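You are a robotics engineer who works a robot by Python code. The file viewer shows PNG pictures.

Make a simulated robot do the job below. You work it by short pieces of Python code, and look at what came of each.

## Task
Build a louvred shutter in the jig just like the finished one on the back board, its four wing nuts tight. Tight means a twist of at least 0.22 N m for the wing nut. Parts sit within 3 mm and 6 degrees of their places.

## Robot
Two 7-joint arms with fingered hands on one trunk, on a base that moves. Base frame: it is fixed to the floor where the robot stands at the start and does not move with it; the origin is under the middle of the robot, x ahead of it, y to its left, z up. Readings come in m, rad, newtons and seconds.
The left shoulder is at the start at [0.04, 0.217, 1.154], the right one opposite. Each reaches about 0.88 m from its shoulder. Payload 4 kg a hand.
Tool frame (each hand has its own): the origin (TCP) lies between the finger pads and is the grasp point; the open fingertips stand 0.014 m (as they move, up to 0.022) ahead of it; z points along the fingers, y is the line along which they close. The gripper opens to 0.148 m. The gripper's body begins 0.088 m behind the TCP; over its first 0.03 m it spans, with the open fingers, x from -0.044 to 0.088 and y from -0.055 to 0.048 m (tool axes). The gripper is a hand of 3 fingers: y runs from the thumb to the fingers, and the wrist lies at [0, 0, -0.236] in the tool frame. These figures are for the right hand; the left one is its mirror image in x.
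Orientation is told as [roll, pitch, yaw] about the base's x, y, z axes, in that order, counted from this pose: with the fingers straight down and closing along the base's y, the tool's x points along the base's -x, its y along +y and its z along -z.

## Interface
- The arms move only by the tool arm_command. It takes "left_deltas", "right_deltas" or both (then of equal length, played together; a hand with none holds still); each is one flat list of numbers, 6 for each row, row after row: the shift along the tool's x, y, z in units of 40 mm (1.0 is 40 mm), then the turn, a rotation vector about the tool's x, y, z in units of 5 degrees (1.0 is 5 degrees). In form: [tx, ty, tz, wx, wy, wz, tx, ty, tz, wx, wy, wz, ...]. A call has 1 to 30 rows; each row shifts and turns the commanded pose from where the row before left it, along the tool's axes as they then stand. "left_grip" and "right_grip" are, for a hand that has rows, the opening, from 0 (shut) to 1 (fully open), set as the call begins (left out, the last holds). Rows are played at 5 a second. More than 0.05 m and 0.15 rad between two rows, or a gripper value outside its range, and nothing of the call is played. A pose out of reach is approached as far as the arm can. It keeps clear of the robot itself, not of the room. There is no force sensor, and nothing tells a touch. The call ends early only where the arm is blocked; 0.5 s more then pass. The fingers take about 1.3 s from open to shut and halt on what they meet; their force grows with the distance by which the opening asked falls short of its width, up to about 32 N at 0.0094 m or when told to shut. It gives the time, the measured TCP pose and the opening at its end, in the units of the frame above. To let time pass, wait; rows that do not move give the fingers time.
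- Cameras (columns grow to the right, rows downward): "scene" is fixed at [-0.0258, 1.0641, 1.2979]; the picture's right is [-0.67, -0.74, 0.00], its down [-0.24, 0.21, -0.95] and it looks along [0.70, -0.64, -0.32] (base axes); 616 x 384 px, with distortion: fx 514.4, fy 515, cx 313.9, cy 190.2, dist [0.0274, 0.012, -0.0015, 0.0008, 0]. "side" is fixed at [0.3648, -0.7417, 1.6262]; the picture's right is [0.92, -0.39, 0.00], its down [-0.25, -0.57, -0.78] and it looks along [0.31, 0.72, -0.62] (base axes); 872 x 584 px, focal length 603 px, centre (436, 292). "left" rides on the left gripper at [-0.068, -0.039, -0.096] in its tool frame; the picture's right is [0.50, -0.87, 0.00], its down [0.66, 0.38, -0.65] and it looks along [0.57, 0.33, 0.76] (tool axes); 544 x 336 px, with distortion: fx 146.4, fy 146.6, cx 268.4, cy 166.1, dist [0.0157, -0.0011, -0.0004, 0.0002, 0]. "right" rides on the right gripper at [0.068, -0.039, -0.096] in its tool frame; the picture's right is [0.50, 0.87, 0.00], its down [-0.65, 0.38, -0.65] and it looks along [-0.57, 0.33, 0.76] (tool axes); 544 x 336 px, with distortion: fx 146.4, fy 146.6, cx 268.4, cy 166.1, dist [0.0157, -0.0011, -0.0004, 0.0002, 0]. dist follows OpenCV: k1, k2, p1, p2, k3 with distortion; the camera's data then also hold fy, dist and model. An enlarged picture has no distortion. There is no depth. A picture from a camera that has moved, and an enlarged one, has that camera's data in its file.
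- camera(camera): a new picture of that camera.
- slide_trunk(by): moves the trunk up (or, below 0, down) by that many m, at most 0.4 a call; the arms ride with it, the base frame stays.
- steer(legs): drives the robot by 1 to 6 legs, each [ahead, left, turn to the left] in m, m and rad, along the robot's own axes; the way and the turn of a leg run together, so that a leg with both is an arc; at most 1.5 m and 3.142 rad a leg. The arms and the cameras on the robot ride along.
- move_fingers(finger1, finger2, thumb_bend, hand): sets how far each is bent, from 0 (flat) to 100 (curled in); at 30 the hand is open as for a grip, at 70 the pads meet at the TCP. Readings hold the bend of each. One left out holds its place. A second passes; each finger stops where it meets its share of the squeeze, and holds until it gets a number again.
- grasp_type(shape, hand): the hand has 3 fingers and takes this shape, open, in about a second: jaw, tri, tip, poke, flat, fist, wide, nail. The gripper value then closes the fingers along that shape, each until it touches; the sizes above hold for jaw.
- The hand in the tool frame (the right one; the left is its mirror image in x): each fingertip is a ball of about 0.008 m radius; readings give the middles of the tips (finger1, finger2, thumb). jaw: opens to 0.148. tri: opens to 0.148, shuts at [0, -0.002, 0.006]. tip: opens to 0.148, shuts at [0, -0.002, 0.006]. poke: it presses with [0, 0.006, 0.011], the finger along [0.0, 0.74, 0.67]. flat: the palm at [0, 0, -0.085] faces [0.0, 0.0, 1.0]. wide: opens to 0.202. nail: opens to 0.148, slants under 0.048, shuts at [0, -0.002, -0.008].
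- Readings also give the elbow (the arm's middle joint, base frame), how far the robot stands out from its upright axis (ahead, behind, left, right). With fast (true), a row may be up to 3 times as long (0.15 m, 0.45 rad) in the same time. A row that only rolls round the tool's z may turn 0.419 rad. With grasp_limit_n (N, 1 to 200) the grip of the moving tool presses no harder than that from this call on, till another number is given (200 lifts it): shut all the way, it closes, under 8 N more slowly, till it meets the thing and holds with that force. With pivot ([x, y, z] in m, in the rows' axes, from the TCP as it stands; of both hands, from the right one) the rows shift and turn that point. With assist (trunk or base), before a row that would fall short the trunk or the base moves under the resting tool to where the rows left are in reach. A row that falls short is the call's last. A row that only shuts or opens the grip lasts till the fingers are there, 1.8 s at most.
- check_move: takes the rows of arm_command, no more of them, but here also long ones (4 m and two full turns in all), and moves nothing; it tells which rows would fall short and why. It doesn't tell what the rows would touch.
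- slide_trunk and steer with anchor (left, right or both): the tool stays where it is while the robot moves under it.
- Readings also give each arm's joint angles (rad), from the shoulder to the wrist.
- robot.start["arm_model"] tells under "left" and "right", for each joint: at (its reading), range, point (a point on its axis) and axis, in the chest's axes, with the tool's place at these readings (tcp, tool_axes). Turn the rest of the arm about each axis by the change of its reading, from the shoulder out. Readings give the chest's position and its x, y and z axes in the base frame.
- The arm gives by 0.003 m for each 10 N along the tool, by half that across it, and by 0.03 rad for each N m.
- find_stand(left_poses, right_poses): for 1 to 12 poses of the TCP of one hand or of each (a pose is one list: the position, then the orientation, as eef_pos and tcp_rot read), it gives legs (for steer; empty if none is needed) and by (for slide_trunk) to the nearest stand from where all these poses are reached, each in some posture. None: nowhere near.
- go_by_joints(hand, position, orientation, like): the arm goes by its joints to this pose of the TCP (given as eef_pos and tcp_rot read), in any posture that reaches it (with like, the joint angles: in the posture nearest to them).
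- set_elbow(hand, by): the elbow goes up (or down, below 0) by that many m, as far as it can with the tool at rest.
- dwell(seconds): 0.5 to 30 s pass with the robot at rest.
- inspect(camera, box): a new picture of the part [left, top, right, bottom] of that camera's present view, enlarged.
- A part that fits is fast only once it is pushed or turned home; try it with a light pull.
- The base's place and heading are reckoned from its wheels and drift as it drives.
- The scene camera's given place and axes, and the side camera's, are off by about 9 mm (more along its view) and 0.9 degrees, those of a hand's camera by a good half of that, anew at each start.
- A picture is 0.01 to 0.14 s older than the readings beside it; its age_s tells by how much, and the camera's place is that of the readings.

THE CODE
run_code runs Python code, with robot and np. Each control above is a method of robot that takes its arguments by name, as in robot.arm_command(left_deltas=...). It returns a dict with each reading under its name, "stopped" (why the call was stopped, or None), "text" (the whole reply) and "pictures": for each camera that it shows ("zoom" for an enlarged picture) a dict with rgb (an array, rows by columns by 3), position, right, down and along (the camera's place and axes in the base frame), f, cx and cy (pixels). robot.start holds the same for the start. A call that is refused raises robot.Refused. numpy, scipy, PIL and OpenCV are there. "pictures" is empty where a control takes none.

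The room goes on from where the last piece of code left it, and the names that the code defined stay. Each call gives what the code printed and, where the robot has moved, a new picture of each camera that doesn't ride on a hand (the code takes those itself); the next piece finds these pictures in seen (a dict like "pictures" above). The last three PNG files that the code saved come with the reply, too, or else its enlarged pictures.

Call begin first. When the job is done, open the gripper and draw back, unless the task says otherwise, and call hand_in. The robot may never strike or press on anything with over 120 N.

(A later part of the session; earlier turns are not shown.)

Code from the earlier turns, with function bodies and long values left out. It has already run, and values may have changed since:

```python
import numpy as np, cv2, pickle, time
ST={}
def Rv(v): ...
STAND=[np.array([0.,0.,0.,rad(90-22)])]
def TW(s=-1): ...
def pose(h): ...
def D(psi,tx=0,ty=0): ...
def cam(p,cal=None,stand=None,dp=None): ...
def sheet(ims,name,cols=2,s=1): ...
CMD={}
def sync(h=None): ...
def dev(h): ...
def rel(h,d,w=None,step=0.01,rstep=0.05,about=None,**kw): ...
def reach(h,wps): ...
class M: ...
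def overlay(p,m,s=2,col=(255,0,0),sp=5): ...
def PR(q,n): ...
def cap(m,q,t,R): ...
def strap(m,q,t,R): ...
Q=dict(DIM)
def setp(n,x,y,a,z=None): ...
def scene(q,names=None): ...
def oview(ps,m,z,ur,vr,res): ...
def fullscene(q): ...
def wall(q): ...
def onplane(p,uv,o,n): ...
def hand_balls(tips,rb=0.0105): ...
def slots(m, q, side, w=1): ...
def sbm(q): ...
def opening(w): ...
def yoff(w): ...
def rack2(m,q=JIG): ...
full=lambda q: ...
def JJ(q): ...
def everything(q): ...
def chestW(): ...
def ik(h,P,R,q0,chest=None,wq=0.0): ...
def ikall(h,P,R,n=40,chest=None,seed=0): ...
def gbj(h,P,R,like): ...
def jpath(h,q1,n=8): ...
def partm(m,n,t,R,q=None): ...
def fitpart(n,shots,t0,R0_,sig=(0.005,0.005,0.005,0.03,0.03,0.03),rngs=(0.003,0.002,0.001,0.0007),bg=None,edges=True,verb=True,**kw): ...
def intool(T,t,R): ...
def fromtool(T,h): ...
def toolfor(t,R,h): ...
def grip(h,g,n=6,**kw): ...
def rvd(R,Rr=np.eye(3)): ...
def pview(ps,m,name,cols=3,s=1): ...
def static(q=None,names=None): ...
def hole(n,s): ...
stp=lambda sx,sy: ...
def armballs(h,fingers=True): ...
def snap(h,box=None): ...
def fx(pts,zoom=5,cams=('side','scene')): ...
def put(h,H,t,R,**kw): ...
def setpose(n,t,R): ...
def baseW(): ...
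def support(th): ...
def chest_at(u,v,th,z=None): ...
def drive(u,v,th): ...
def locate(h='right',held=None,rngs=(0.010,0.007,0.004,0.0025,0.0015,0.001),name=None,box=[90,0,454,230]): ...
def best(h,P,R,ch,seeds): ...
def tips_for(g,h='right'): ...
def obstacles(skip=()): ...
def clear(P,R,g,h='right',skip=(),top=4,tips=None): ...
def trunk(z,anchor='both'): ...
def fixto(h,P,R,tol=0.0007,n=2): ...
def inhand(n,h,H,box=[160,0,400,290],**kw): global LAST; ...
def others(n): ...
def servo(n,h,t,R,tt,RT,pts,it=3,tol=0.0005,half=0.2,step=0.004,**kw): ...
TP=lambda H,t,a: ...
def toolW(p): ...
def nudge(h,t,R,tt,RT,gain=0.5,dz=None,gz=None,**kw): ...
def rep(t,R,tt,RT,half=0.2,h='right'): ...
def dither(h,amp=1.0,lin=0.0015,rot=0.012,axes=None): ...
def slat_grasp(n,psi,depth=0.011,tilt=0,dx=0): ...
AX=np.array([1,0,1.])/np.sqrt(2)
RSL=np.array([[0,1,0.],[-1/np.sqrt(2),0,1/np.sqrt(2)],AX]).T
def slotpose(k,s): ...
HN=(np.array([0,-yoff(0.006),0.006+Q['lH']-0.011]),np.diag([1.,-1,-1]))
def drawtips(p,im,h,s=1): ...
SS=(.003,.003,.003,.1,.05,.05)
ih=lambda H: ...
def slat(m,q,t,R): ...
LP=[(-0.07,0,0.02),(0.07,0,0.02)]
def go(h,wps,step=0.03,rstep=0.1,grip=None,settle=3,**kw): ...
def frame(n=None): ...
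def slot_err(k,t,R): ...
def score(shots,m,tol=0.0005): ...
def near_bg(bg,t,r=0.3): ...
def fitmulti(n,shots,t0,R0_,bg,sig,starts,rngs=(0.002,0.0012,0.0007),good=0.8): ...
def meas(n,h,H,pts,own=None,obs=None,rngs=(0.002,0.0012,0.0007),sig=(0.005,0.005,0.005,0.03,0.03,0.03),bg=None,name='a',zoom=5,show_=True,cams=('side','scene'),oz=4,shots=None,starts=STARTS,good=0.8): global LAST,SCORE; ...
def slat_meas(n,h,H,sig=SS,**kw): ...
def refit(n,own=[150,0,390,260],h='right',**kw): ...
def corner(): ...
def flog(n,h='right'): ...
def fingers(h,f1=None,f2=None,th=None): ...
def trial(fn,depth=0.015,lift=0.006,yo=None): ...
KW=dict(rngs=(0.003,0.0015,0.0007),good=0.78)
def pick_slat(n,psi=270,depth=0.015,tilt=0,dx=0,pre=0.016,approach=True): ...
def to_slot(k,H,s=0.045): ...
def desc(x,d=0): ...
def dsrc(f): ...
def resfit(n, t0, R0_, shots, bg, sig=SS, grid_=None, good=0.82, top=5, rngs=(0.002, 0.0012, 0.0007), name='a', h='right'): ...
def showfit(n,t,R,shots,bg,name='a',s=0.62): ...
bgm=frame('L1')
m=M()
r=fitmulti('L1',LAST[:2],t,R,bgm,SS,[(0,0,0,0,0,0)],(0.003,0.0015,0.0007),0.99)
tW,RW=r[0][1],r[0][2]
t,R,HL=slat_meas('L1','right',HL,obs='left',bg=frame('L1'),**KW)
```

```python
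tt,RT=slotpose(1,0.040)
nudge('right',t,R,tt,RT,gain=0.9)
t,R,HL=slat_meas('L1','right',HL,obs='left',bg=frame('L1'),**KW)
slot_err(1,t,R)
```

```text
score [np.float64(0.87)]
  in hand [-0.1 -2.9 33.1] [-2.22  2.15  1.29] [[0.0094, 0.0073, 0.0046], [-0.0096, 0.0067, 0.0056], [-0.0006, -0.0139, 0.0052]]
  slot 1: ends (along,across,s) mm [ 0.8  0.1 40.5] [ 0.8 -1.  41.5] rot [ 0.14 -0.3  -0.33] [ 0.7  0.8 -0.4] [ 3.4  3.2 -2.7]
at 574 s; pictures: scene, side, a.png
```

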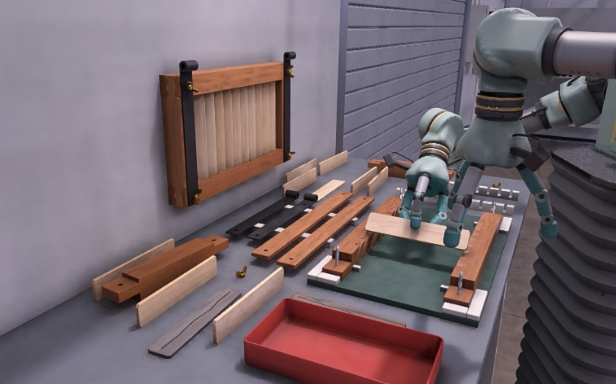

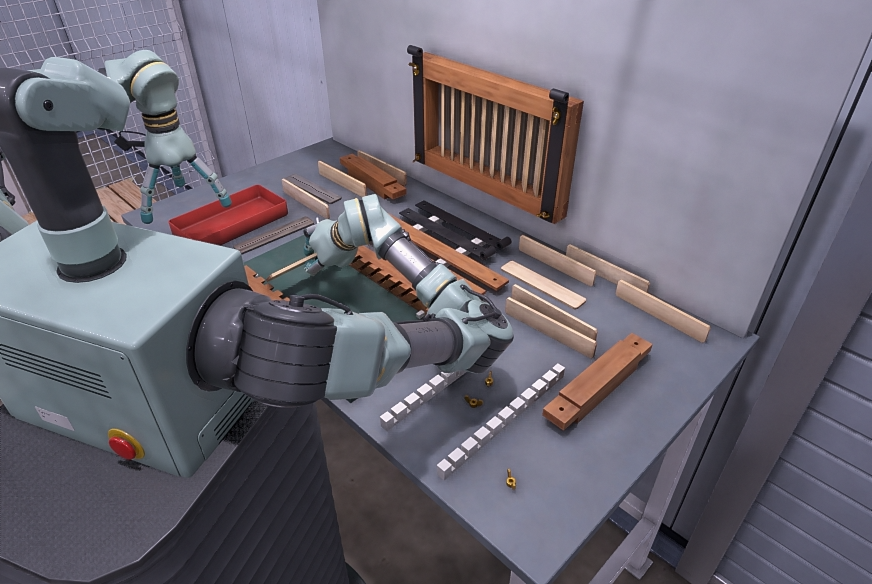

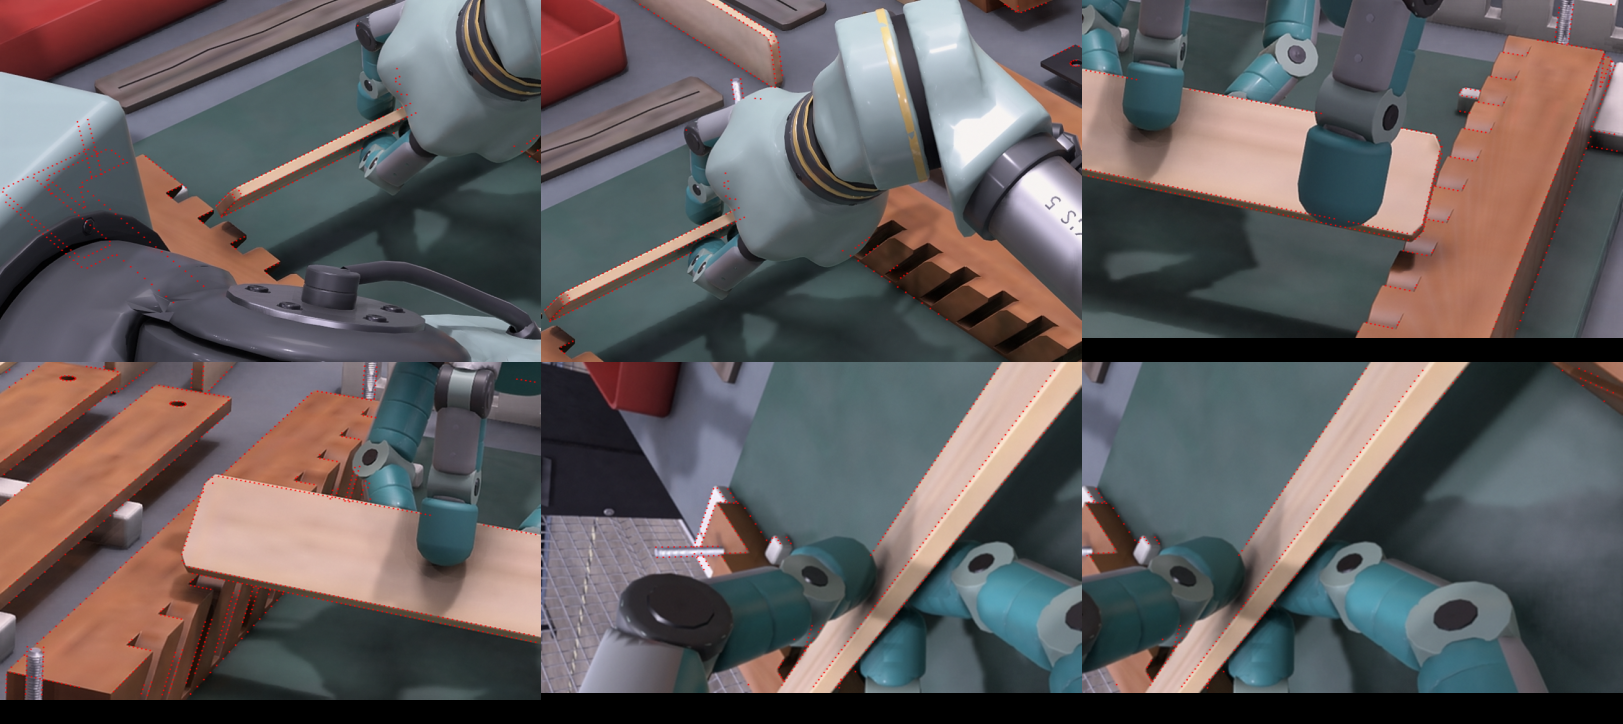

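```python
tt,RT=slotpose(1,0.036)
nudge('right',t,R,tt,RT,gain=0.7)
rel('right',-AX*0.013,step=0.003,settle=3)
t,R,HL=slat_meas('L1','right',HL,obs='left',bg=frame('L1'),**KW)
slot_err(1,t,R)
```

```text
score [np.float64(0.88)]
  in hand [-0.1 -2.8 33.2] [-2.24  2.17  1.3 ] [[0.0094, 0.0073, 0.0046], [-0.0096, 0.0067, 0.0056], [-0.0006, -0.0139, 0.0052]]
  slot 1: ends (along,across,s) mm [ 0.2 -0.6 24.2] [ 0.2 -0.6 24. ] rot [0.   0.06 0.01] [-0.6  1.8 -1. ] [ 1.3  1.9 -1. ]
at 577 s; pictures: scene, side, a.png
```

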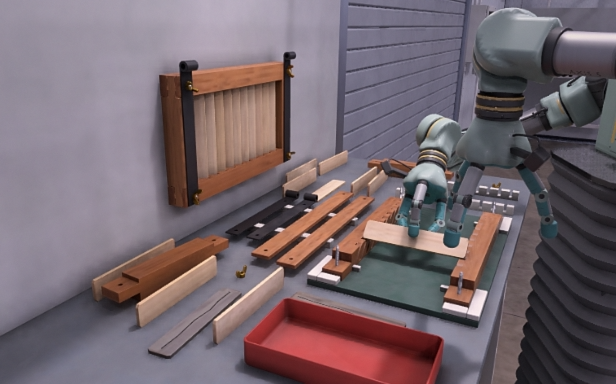

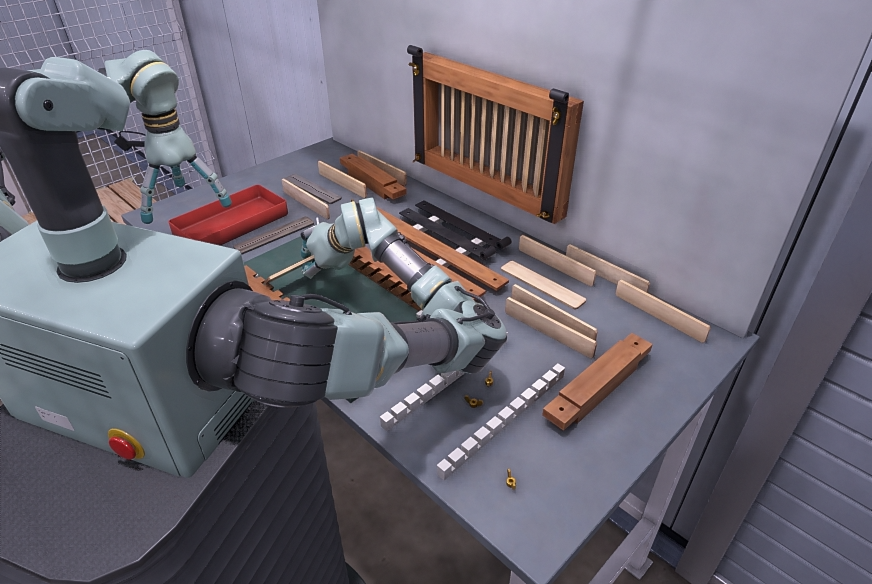

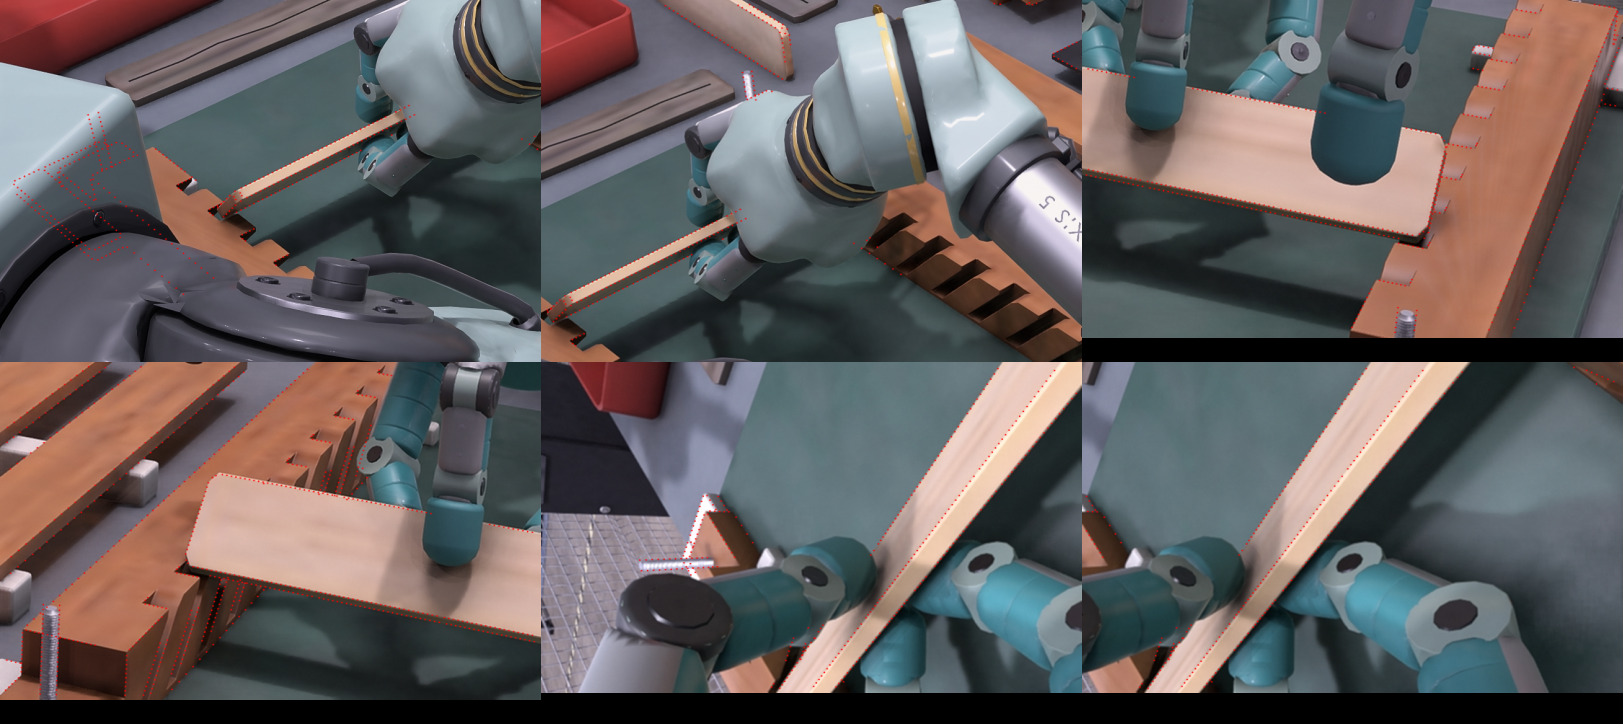

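```python
NX=RSL[:,1]
rel('right',NX*0.0005-AX*0.002,step=0.003,settle=0)
rel('right',-AX*0.018,step=0.003,settle=3)
t,R,HL=slat_meas('L1','right',HL,obs='left',bg=frame('L1'),**KW)
slot_err(1,t,R)
```

```text
score [np.float64(0.87)]
  in hand [-0.1 -2.6 33.1] [-2.69  2.27  1.33] [[0.0094, 0.0073, 0.0046], [-0.0096, 0.0067, 0.0056], [-0.0006, -0.0139, 0.0052]]
  slot 1: ends (along,across,s) mm [0.4 0.  4.6] [0.4 0.1 5. ] rot [-0.43 -0.11  0.01] [-0.6  1.6 -0.9] [ 1.3  1.9 -1. ]
at 579 s; pictures: scene, side, a.png
```

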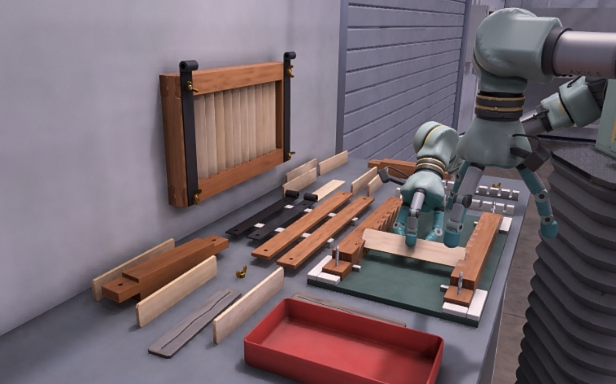

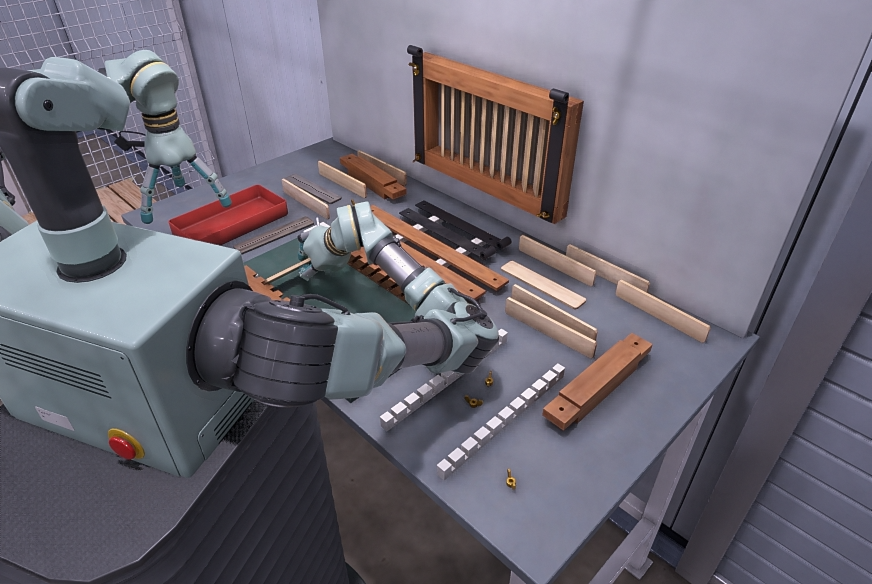

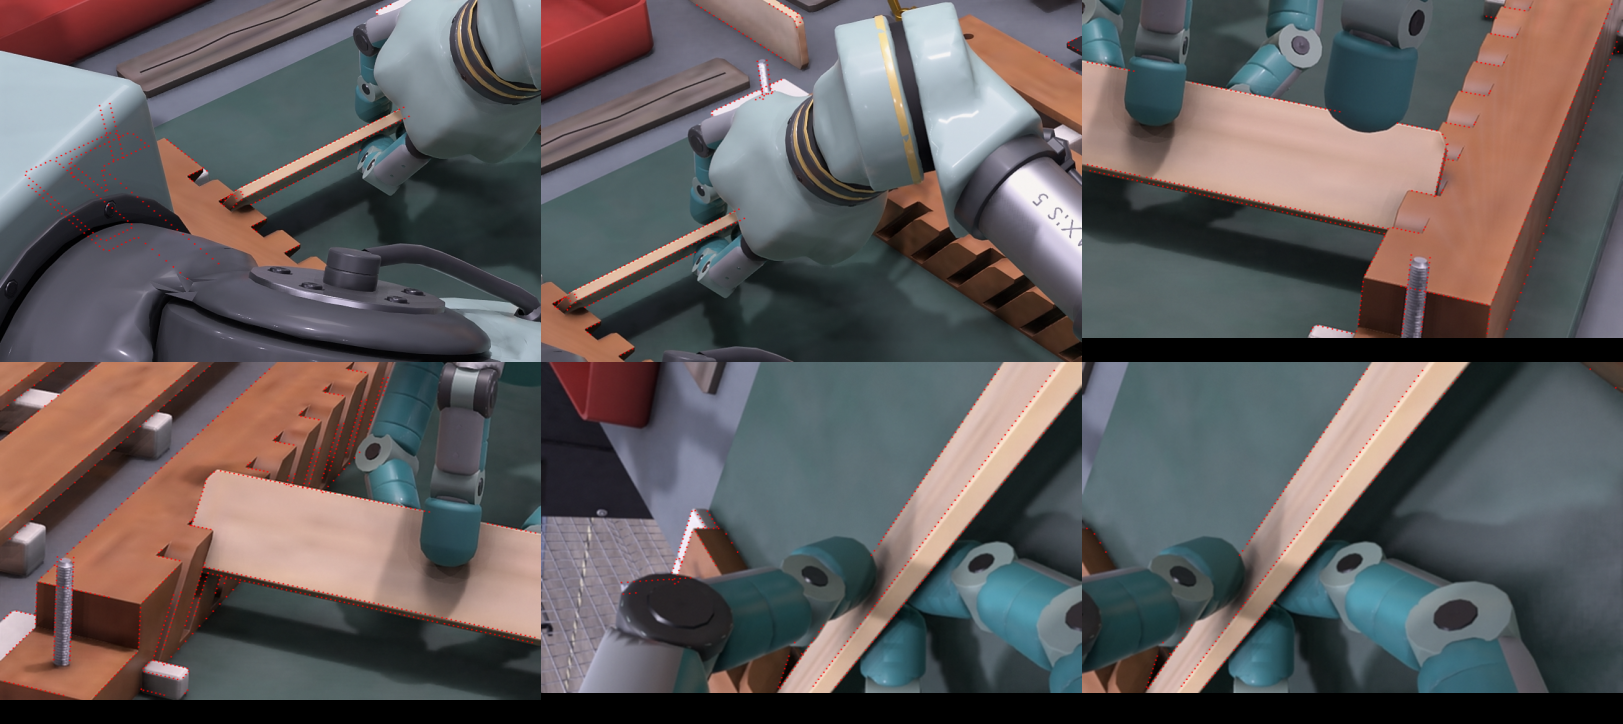

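```python
rel('right',-AX*0.018,step=0.003,settle=0)
rel('right',-AX*0.004,step=0.002,settle=3)
t,R,HL=slat_meas('L1','right',HL,obs='left',bg=frame('L1'),**KW)
slot_err(1,t,R); print(t)
```

```text
score [np.float64(0.82)]
  in hand [ 0.6 -2.6 33. ] [-2.76  2.49  1.44] [[0.0094, 0.0073, 0.0046], [-0.0096, 0.0067, 0.0056], [-0.0006, -0.0139, 0.0052]]
  slot 1: ends (along,across,s) mm [  0.9  -0.2 -17.8] [  0.9  -0.6 -16.6] rot [-0.48 -0.38 -0.13] [-0.1  2.  -0.5] [1.3 1.9 1. ]
[-0.1251  0.6006  0.8671]
at 582 s; pictures: scene, side, a.png
```

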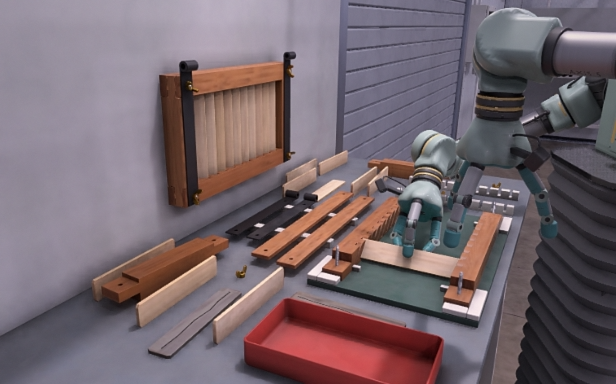

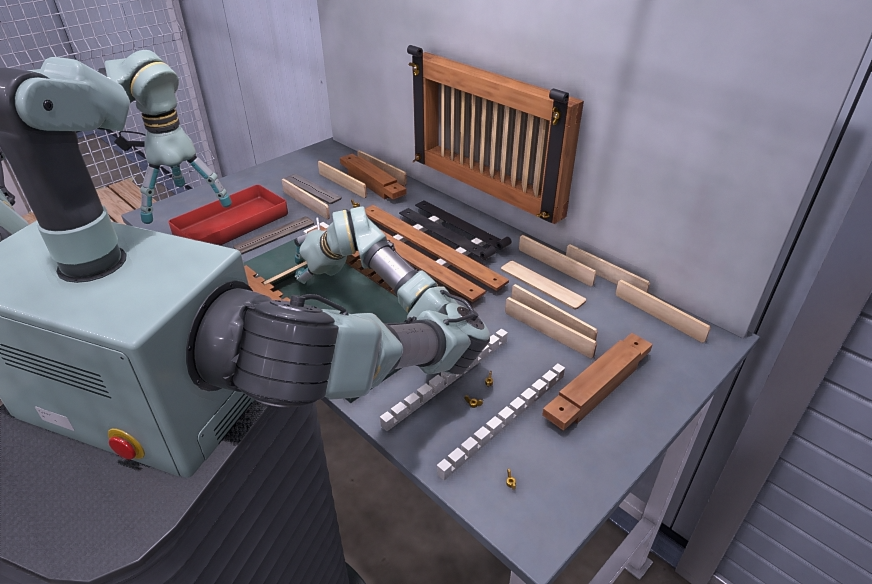

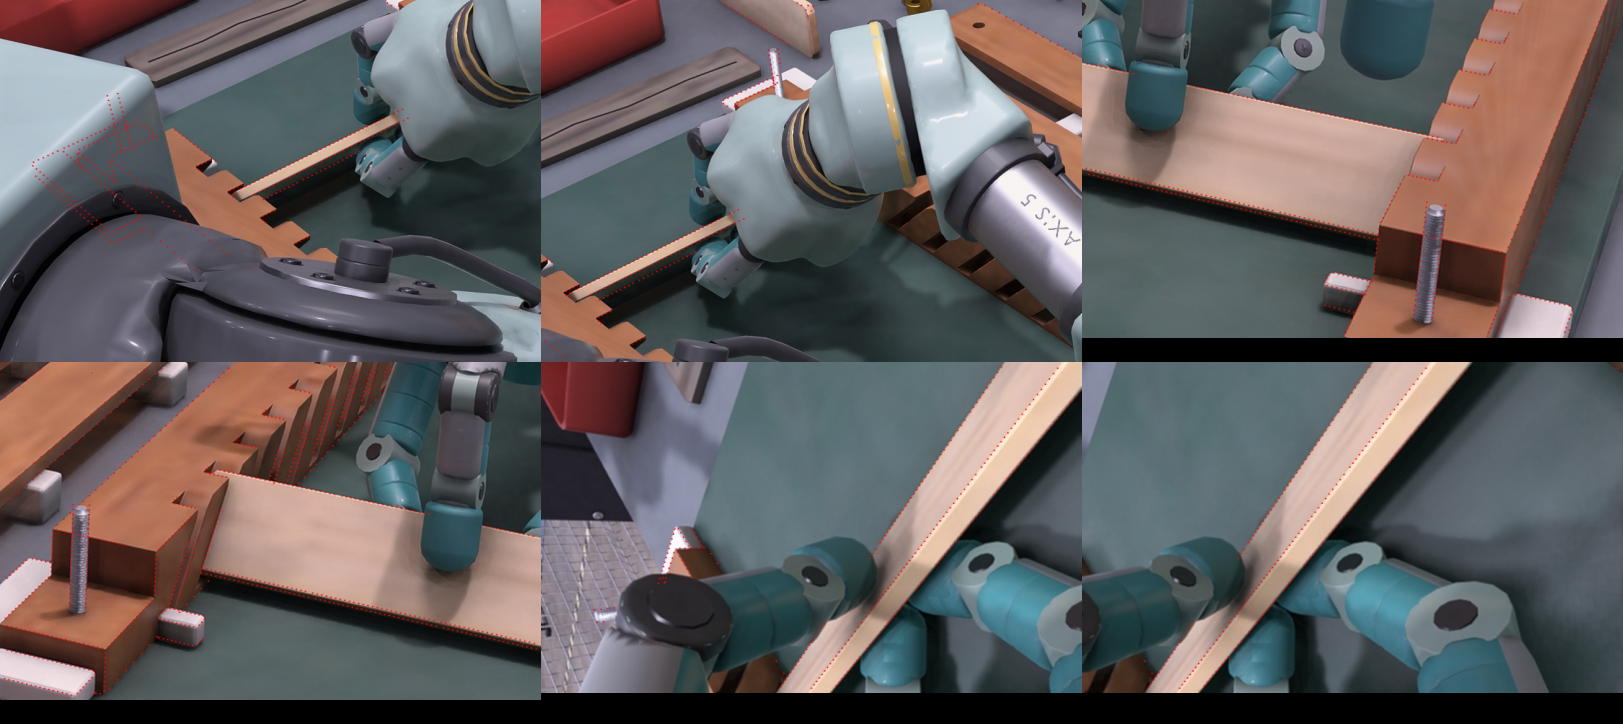

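```python
rel('right',-AX*0.003,step=0.001,settle=3)
t,R,HL=slat_meas('L1','right',HL,obs='left',bg=frame('L1'),show_=False,**KW)
slot_err(1,t,R); print(t)
rel('right',-AX*0.0015,step=0.001,settle=3)
t,R,HL=slat_meas('L1','right',HL,obs='left',bg=frame('L1'),**KW)
slot_err(1,t,R); print(t)
```

```text
score [np.float64(0.82)]
  in hand [ 7.7 -2.7 31.1] [-2.14  1.97  1.48] [[0.0094, 0.0073, 0.0046], [-0.0096, 0.0067, 0.0056], [-0.0006, -0.0139, 0.0052]]
  slot 1: ends (along,across,s) mm [  8.2   0.5 -18.3] [  8.2  -0.  -19.1] rot [ 0.19  0.21 -0.17] [ 1.4  3.4 -1.5] [1.2 3.9 2. ]
[-0.1266  0.6079  0.8665]
  score [np.float64(0.81)]
  in hand [ 5.4 -2.6 30.4] [-2.29  2.15  1.42] [[0.0094, 0.0073, 0.0046], [-0.0096, 0.0067, 0.0056], [-0.0006, -0.0139, 0.0052]]
  slot 1: ends (along,across,s) mm [  5.7   0.5 -18.5] [  5.7   0.1 -18.5] rot [ 0.03  0.01 -0.11] [ 1.8  3.2 -0.6] [0.3 1.8 2. ]
[-0.1265  0.6054  0.8667]
at 584 s; pictures: scene, side, a.png
```

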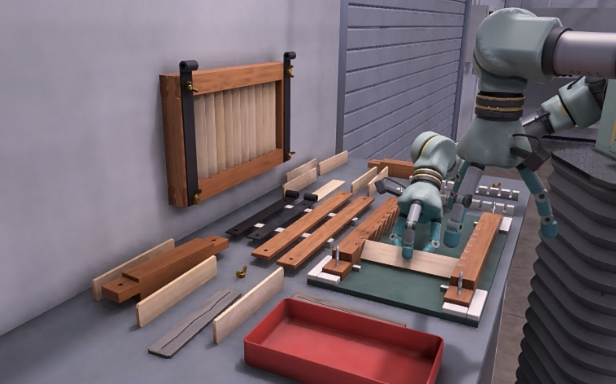

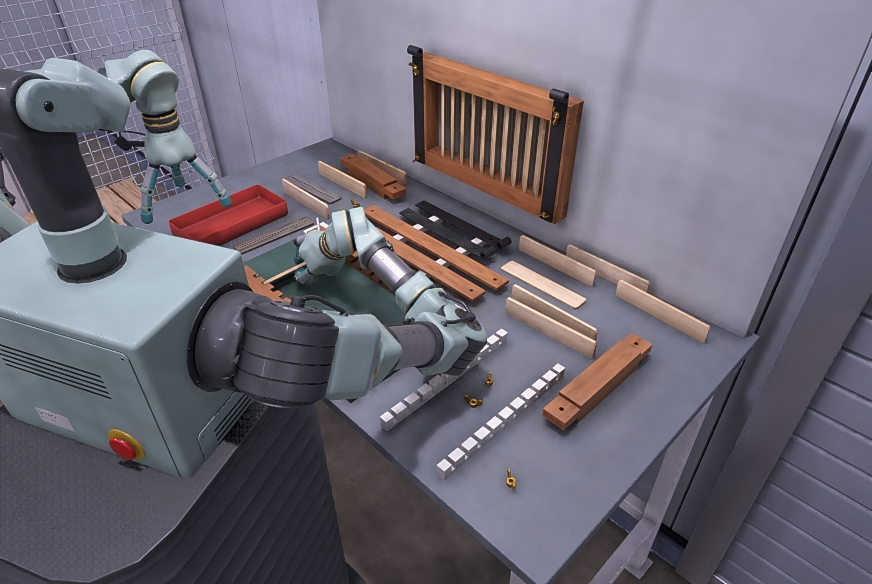

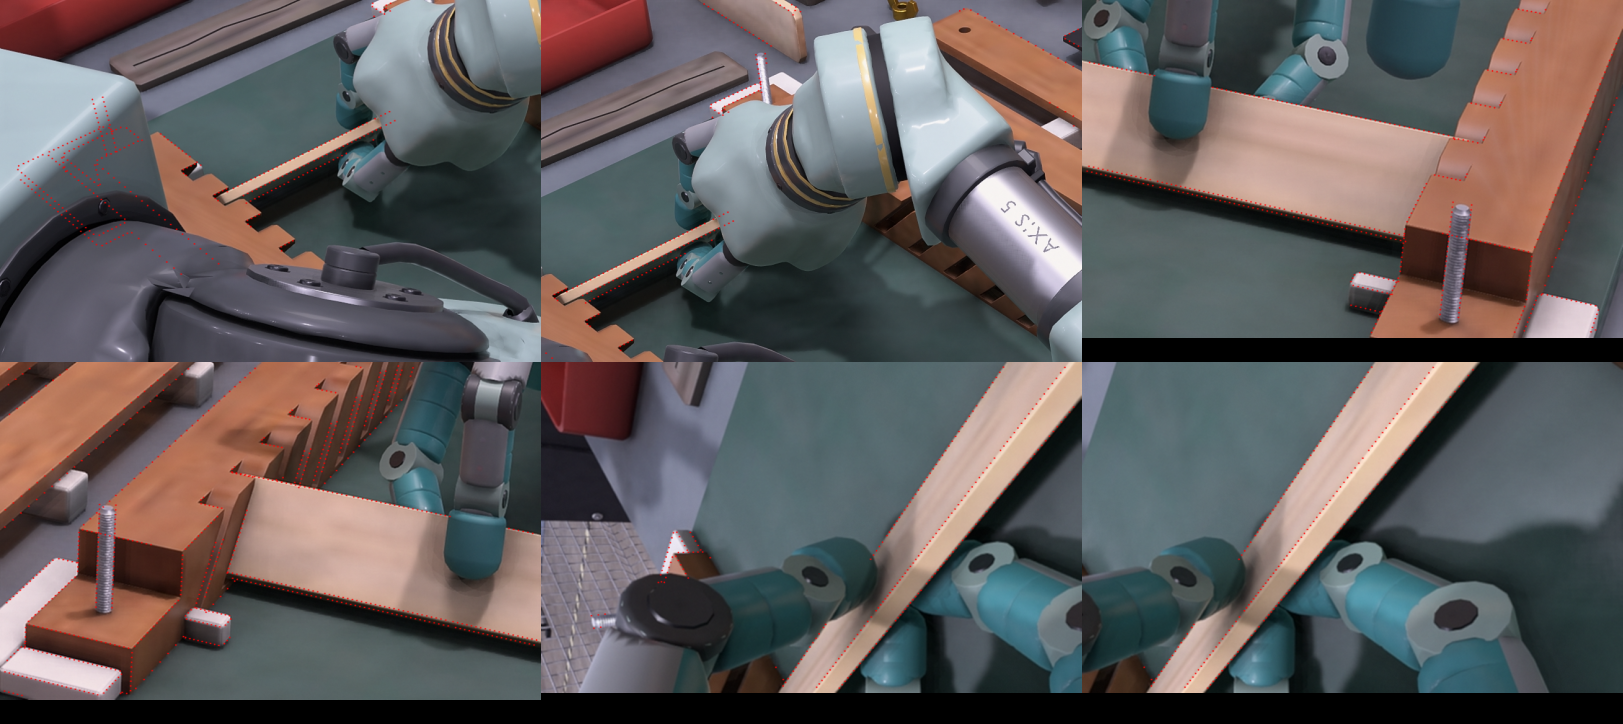

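```python
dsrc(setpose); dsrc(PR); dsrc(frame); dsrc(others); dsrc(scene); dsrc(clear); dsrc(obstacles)
grip('right',opening(0.016),n=6)
print(ST['right_fingertips'])
rel('right',AX*0.03,step=0.006,settle=0)
rel('right',AX*0.02+np.array([0,0,0.04]),step=0.015,settle=2)
t1,R1_=slotpose(1,-0.0185)
t,R=meas('L1',None,(t1,R1_),LP,obs='left',bg=frame('L1'),sig=(0.001,0.0001,0.001,0.01,0.01,0.01),starts=[(0,0,0,0,0,0)],zoom=6)
slot_err(1,t,R)
```

```text
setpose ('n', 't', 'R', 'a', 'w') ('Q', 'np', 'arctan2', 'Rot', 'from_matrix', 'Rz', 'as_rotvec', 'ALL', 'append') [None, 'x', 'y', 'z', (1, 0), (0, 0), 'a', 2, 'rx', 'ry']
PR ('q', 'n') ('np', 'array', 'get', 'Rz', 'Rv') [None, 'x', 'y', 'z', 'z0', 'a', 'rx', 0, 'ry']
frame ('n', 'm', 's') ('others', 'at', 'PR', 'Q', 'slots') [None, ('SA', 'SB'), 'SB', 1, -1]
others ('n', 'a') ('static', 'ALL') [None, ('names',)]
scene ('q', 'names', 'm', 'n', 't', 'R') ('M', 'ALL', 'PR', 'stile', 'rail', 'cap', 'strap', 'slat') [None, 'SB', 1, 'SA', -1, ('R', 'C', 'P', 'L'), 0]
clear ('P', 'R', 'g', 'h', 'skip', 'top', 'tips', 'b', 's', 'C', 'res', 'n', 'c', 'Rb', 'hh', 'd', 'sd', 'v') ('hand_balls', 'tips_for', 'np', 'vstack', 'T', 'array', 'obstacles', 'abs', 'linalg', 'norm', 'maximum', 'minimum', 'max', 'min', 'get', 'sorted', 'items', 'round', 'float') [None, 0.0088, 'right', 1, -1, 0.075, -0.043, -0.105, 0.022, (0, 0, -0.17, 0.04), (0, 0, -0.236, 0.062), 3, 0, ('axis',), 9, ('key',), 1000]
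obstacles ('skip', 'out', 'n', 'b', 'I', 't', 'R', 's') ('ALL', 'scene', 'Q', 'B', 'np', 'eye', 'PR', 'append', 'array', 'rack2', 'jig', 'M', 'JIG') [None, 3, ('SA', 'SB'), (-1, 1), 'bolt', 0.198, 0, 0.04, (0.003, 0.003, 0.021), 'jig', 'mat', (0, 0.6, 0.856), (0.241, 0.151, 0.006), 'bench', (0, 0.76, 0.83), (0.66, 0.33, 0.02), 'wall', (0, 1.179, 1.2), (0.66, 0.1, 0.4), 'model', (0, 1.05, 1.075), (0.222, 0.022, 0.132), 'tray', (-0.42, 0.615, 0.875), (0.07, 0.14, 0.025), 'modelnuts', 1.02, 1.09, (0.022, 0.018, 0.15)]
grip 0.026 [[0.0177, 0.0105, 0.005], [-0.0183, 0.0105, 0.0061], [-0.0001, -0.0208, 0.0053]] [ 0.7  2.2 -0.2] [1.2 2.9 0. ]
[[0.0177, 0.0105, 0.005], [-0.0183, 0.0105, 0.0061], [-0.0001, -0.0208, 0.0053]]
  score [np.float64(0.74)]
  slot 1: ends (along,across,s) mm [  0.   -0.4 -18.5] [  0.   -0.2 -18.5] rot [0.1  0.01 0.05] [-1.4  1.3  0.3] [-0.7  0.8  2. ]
at 589 s; pictures: scene, side, a.png
```

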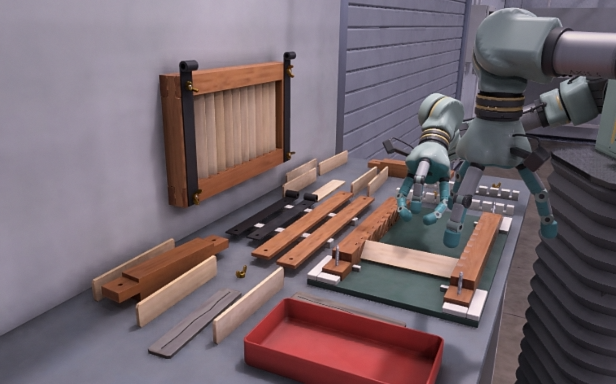

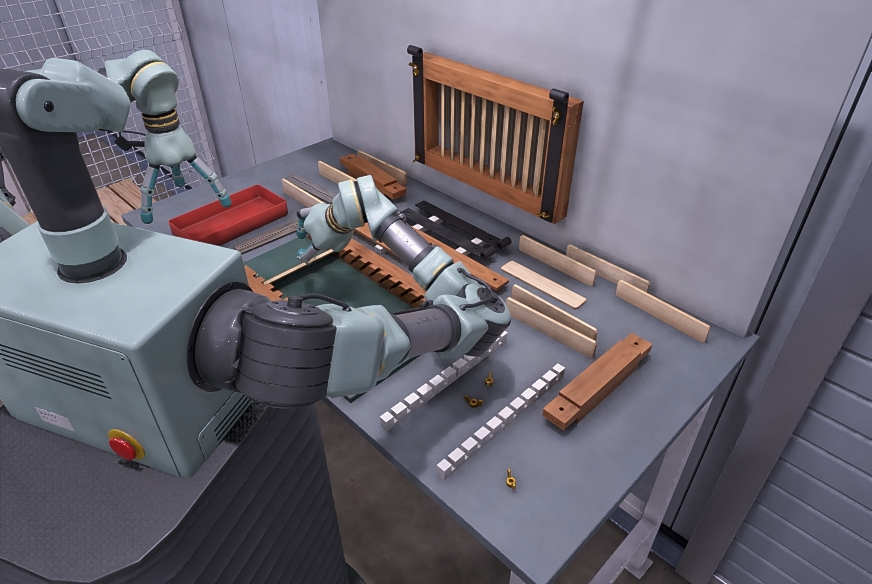

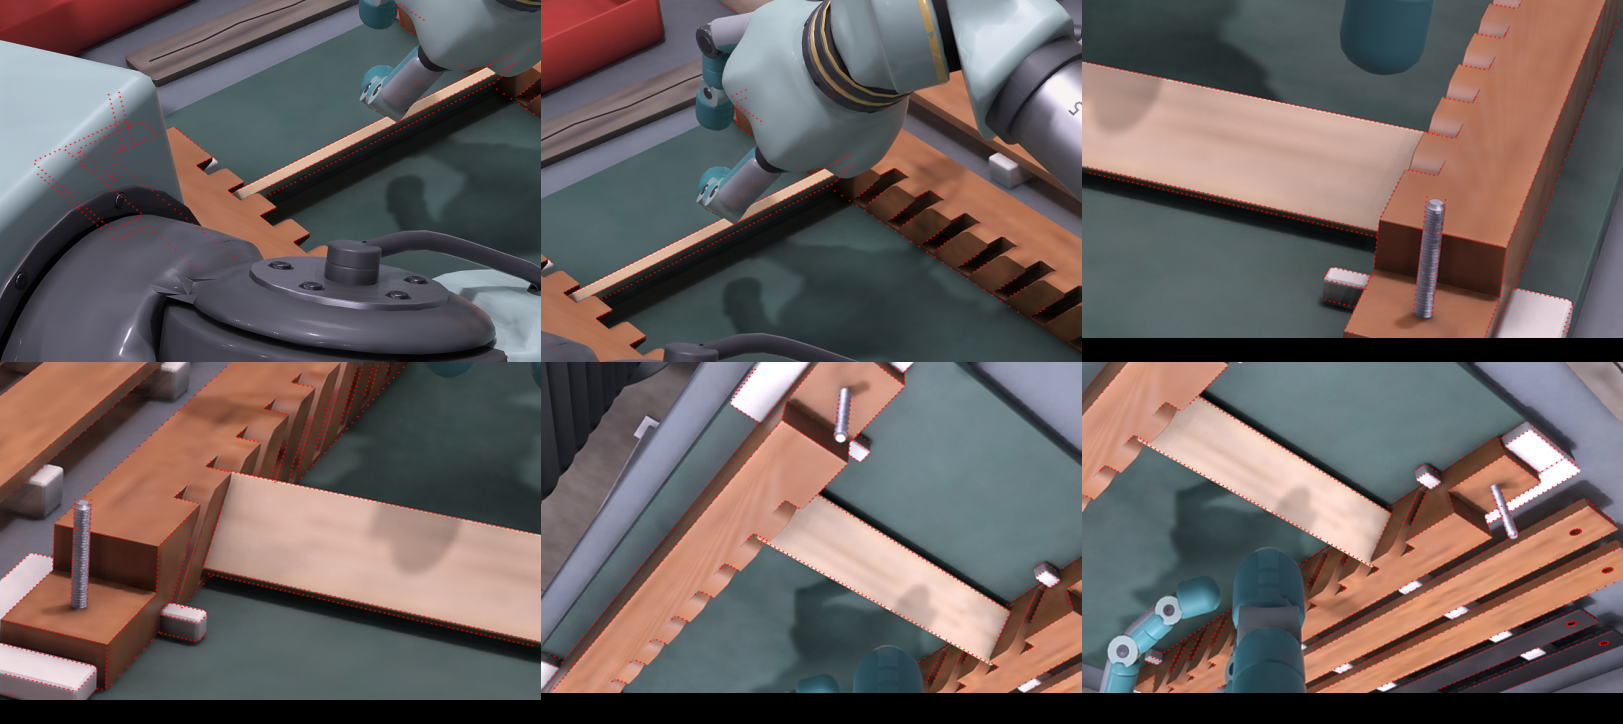

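```python
setpose('L1',*slotpose(1,-0.0185)); print(PR(Q,'L1'))
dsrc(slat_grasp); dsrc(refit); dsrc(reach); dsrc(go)
for n,psi in [('L3',270),('L2',90),('L2',270)]:
    P,R=slat_grasp(n,psi,0.015)
    print(n,psi,np.round(P,4),clear(P,R,opening(0.016),skip=(n,)),clear(P,R,opening(0.012),skip=(n,)))
P,R=slat_grasp('L3',270,0.015)
print(reach('right',[(np.array([0.1,0.65,1.0]),D(320)),(P+np.array([0,0,0.09]),R),(P,R)]))
P,R=toolfor(*slotpose(2,-0.0185),HN)
print(clear(P,R,opening(0.006)),clear(P,R,opening(0.016)))
```

```text
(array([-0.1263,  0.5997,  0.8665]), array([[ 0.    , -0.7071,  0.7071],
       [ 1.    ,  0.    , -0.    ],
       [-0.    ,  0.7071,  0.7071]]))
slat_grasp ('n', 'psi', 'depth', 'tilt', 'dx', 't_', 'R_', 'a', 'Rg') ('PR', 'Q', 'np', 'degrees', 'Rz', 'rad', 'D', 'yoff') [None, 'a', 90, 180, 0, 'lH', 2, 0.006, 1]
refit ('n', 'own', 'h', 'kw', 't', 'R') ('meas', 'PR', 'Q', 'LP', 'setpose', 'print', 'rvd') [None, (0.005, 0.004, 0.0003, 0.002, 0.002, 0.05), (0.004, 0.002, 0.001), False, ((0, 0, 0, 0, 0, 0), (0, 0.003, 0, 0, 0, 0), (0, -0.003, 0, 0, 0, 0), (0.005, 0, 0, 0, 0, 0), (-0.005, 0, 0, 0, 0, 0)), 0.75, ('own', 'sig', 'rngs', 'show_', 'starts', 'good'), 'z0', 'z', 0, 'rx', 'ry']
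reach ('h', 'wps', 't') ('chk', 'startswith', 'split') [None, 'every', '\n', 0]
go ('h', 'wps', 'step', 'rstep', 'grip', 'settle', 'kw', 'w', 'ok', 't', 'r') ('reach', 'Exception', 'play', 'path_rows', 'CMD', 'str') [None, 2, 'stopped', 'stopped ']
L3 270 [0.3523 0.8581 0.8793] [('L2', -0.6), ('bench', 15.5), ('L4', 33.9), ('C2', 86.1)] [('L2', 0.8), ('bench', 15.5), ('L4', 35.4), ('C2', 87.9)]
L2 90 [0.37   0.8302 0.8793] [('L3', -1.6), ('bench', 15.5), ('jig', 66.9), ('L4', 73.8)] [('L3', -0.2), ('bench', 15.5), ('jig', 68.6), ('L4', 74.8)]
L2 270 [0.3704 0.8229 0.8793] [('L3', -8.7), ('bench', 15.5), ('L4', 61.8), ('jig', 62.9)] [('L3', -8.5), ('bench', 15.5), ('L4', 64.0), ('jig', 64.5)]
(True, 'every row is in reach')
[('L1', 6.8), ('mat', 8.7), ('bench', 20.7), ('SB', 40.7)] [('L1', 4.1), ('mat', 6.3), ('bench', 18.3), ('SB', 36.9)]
at 589 s; pictures: scene, side
```

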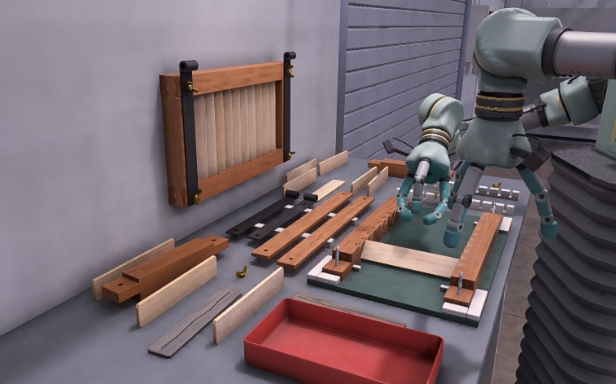

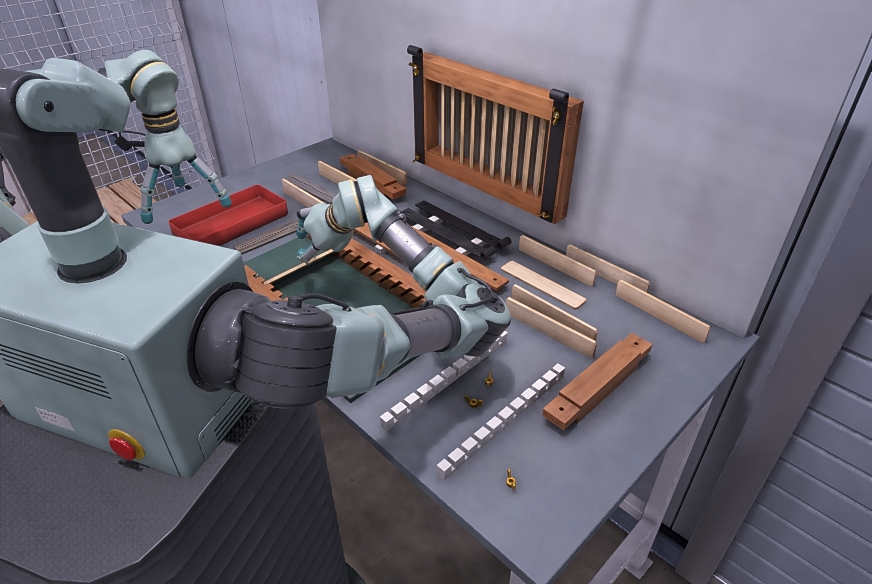

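```python
for tilt in (0,5,-5,8,-8):
  for depth in (0.013,0.015):
    P,R=slat_grasp('L3',270,depth,tilt)
    print(tilt,depth,np.round(P,4),np.round(R[:,2],2),clear(P,R,opening(0.016),skip=('L3',))[0],clear(P,R,opening(0.014),skip=('L3',))[0],clear(P,R,opening(0.014),skip=('L2',))[0])
print(tips_for(opening(0.016)),tips_for(opening(0.014)))
```

```text
0 0.013 [0.3523 0.8581 0.8813] [ 0.  0. -1.] ('L2', -0.2) ('L2', 0.5) ('L3', 2.9)
0 0.015 [0.3523 0.8581 0.8793] [ 0.  0. -1.] ('L2', -0.6) ('L2', 0.1) ('L3', 2.9)
5 0.013 [0.3523 0.8576 0.881 ] [-0.    0.09 -1.  ] ('L2', -1.8) ('L2', -1.1) ('L3', 2.8)
5 0.015 [0.3523 0.8576 0.879 ] [-0.    0.09 -1.  ] ('L2', -2.3) ('L2', -1.7) ('L3', 2.8)
-5 0.013 [0.3523 0.8587 0.8816] [ 0.   -0.09 -1.  ] ('L2', 1.8) ('L2', 2.4) ('L3', 2.8)
-5 0.015 [0.3523 0.8587 0.8796] [ 0.   -0.09 -1.  ] ('L2', 1.2) ('L2', 1.8) ('L3', 2.8)
8 0.013 [0.3523 0.8573 0.8807] [-0.    0.14 -0.99] ('L2', -2.6) ('L2', -2.1) ('L3', 2.8)
8 0.015 [0.3523 0.8573 0.8787] [-0.    0.14 -0.99] ('L2', -3.7) ('L2', -3.1) ('L3', 2.8)
-8 0.013 [0.3523 0.859  0.8818] [ 0.   -0.14 -0.99] ('L2', 3.2) ('L2', 3.7) ('L3', 2.8)
-8 0.015 [0.3523 0.859  0.8798] [ 0.   -0.14 -0.99] ('L2', 2.4) ('L2', 3.0) ('L3', 2.8)
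[[0.018474666666666667, 0.010666666666666666, 0.006], [-0.018474666666666667, 0.010666666666666666, 0.006], [0, -0.021333333333333333, 0.006]] [[0.01732, 0.01, 0.006], [-0.01732, 0.01, 0.006], [0, -0.02, 0.006]]
at 589 s; pictures: none, as the robot has not moved
```

```python
def from_slot():
    P,R=CMD['right']
    go('right',[(np.array([P[0]+0.05,0.62,1.0]),D(340,0,20)),(np.array([max(P[0]+0.12,0.15),0.72,1.0]),D(310))],settle=0)
from_slot()
H=pick_slat('L3',270,0.015,-7,0,pre=0.014)
```

```text
score [np.float64(0.65), np.float64(0.63), np.float64(0.62), np.float64(0.61), np.float64(0.37)]
L3 [0.3541 0.8596 0.8502] [-0.23 -0.56  0.14]
clear [('L2', 0.4), ('bench', 13.5), ('L4', 32.0), ('C2', 89.5)]
fixto [0.3 1.2 0.7] [-3.2 -1.   6.7]
fixto [ 1.7  1.  -0.9] [-3.2 -3.   3.7]
grip 0.0128 [[0.0055, 0.0052, 0.0044], [-0.0067, 0.006, 0.0032], [0.0, -0.0134, 0.005]] [-0.6  1.6 -0. ] [ 3.5  5.  -3.4]
  score [np.float64(0.64), np.float64(0.59), np.float64(0.58), np.float64(0.58), np.float64(0.58)]
  in hand [ 0.7 -4.2 27.1] [-0.25  0.61 -0.18] [[0.0079, 0.0064, 0.0054], [-0.0094, 0.0059, 0.0045], [-0.0002, -0.0141, 0.0052]]
  z 0.8592278411081056 score 0.640037403362175
at 606 s; pictures: scene, side, a.png
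```

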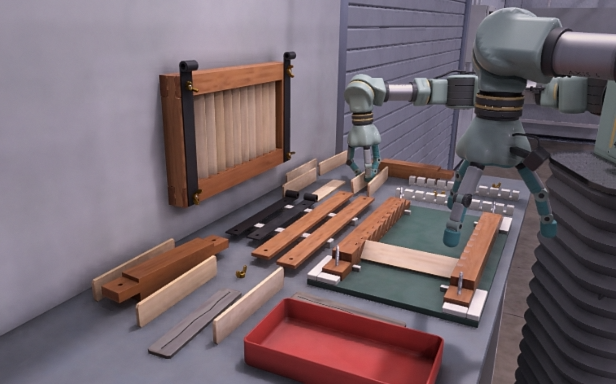

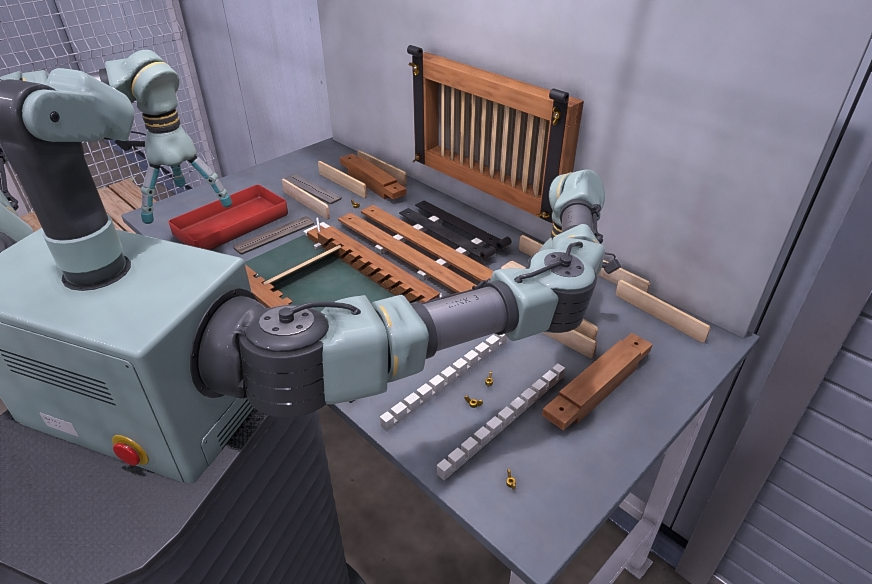

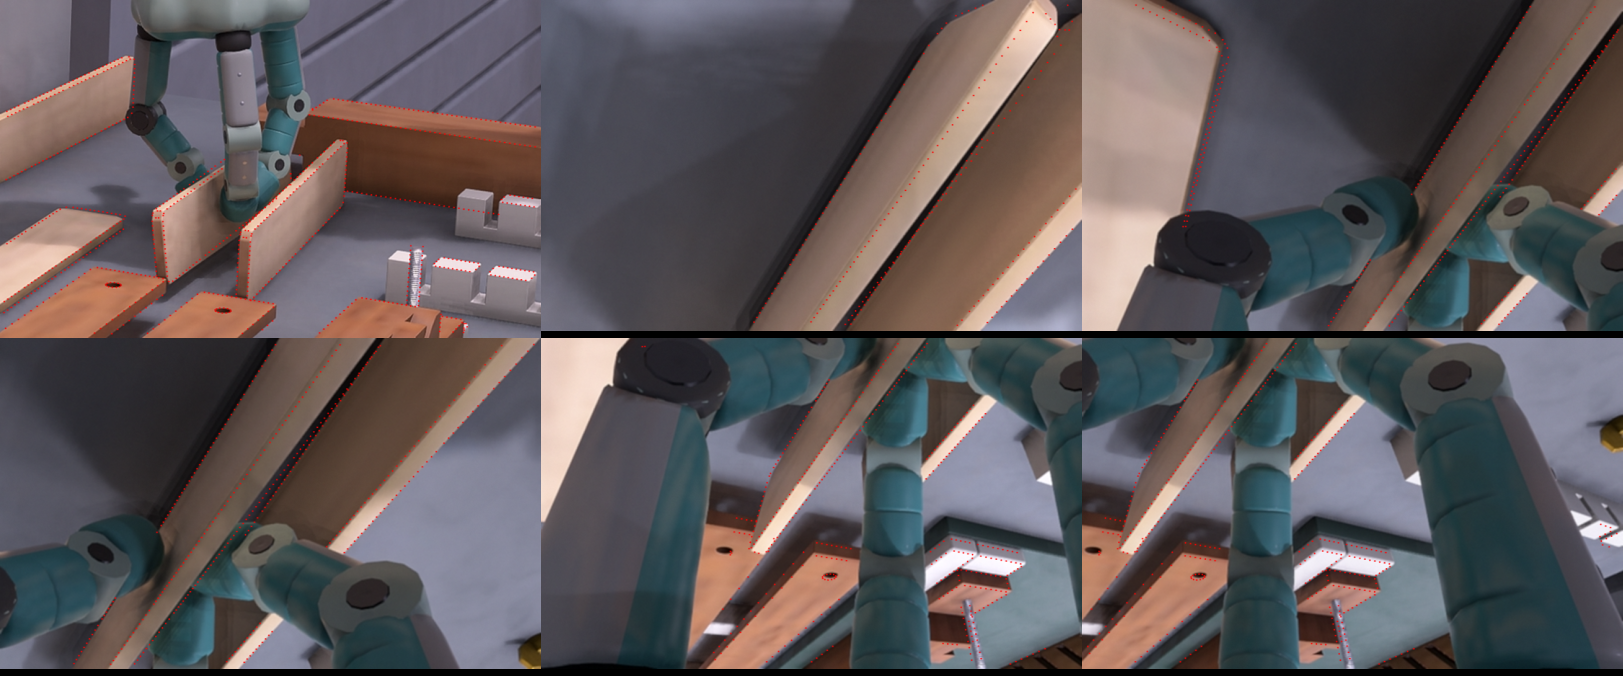

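```python
rel('right',np.array([0,0,0.05]),step=0.008,settle=2)
t,R,H=slat_meas('L3','right',H,show_=False,**KW)
to_slot(2,H,0.05)
t,R,H=slat_meas('L3','right',H,obs='left',bg=frame('L3'),**KW)
slot_err(2,t,R)
for sh in LAST: print(sh[0]['cam'],np.round(sh[0]['dp']*1000,1))
```

```text
score [np.float64(0.69), np.float64(0.63), np.float64(0.63), np.float64(0.63), np.float64(0.62)]
  in hand [-2.6 -3.9 28. ] [-1.34  0.53 -0.41] [[0.0098, 0.007, 0.0055], [-0.011, 0.0064, 0.0049], [0.0005, -0.0146, 0.0058]]
  score [np.float64(0.79), np.float64(0.6)]
  in hand [ 1.8 -1.9 30.6] [-4.4  -0.07 -0.14] [[0.0098, 0.007, 0.0055], [-0.011, 0.0064, 0.0049], [0.0005, -0.0146, 0.0058]]
  slot 2: ends (along,across,s) mm [ 5.4 -3.2 46.4] [ 5.4 -4.  44.8] rot [-3.19  0.48 -0.21] [-0.3  1.  -2. ] [ 0.6 -3.7 -0.4]
side [ 0.  0. -0. -0. -0. -0.]
scene [-0. -0. -0. -0.  0. -0.]
right [-0.6 -0.  -0.2  1.2 -0.  -0.1]
left [-0.4  0.   0.1  1.1 -1.3 -0.4]
at 619 s; pictures: scene, side, a.png
```

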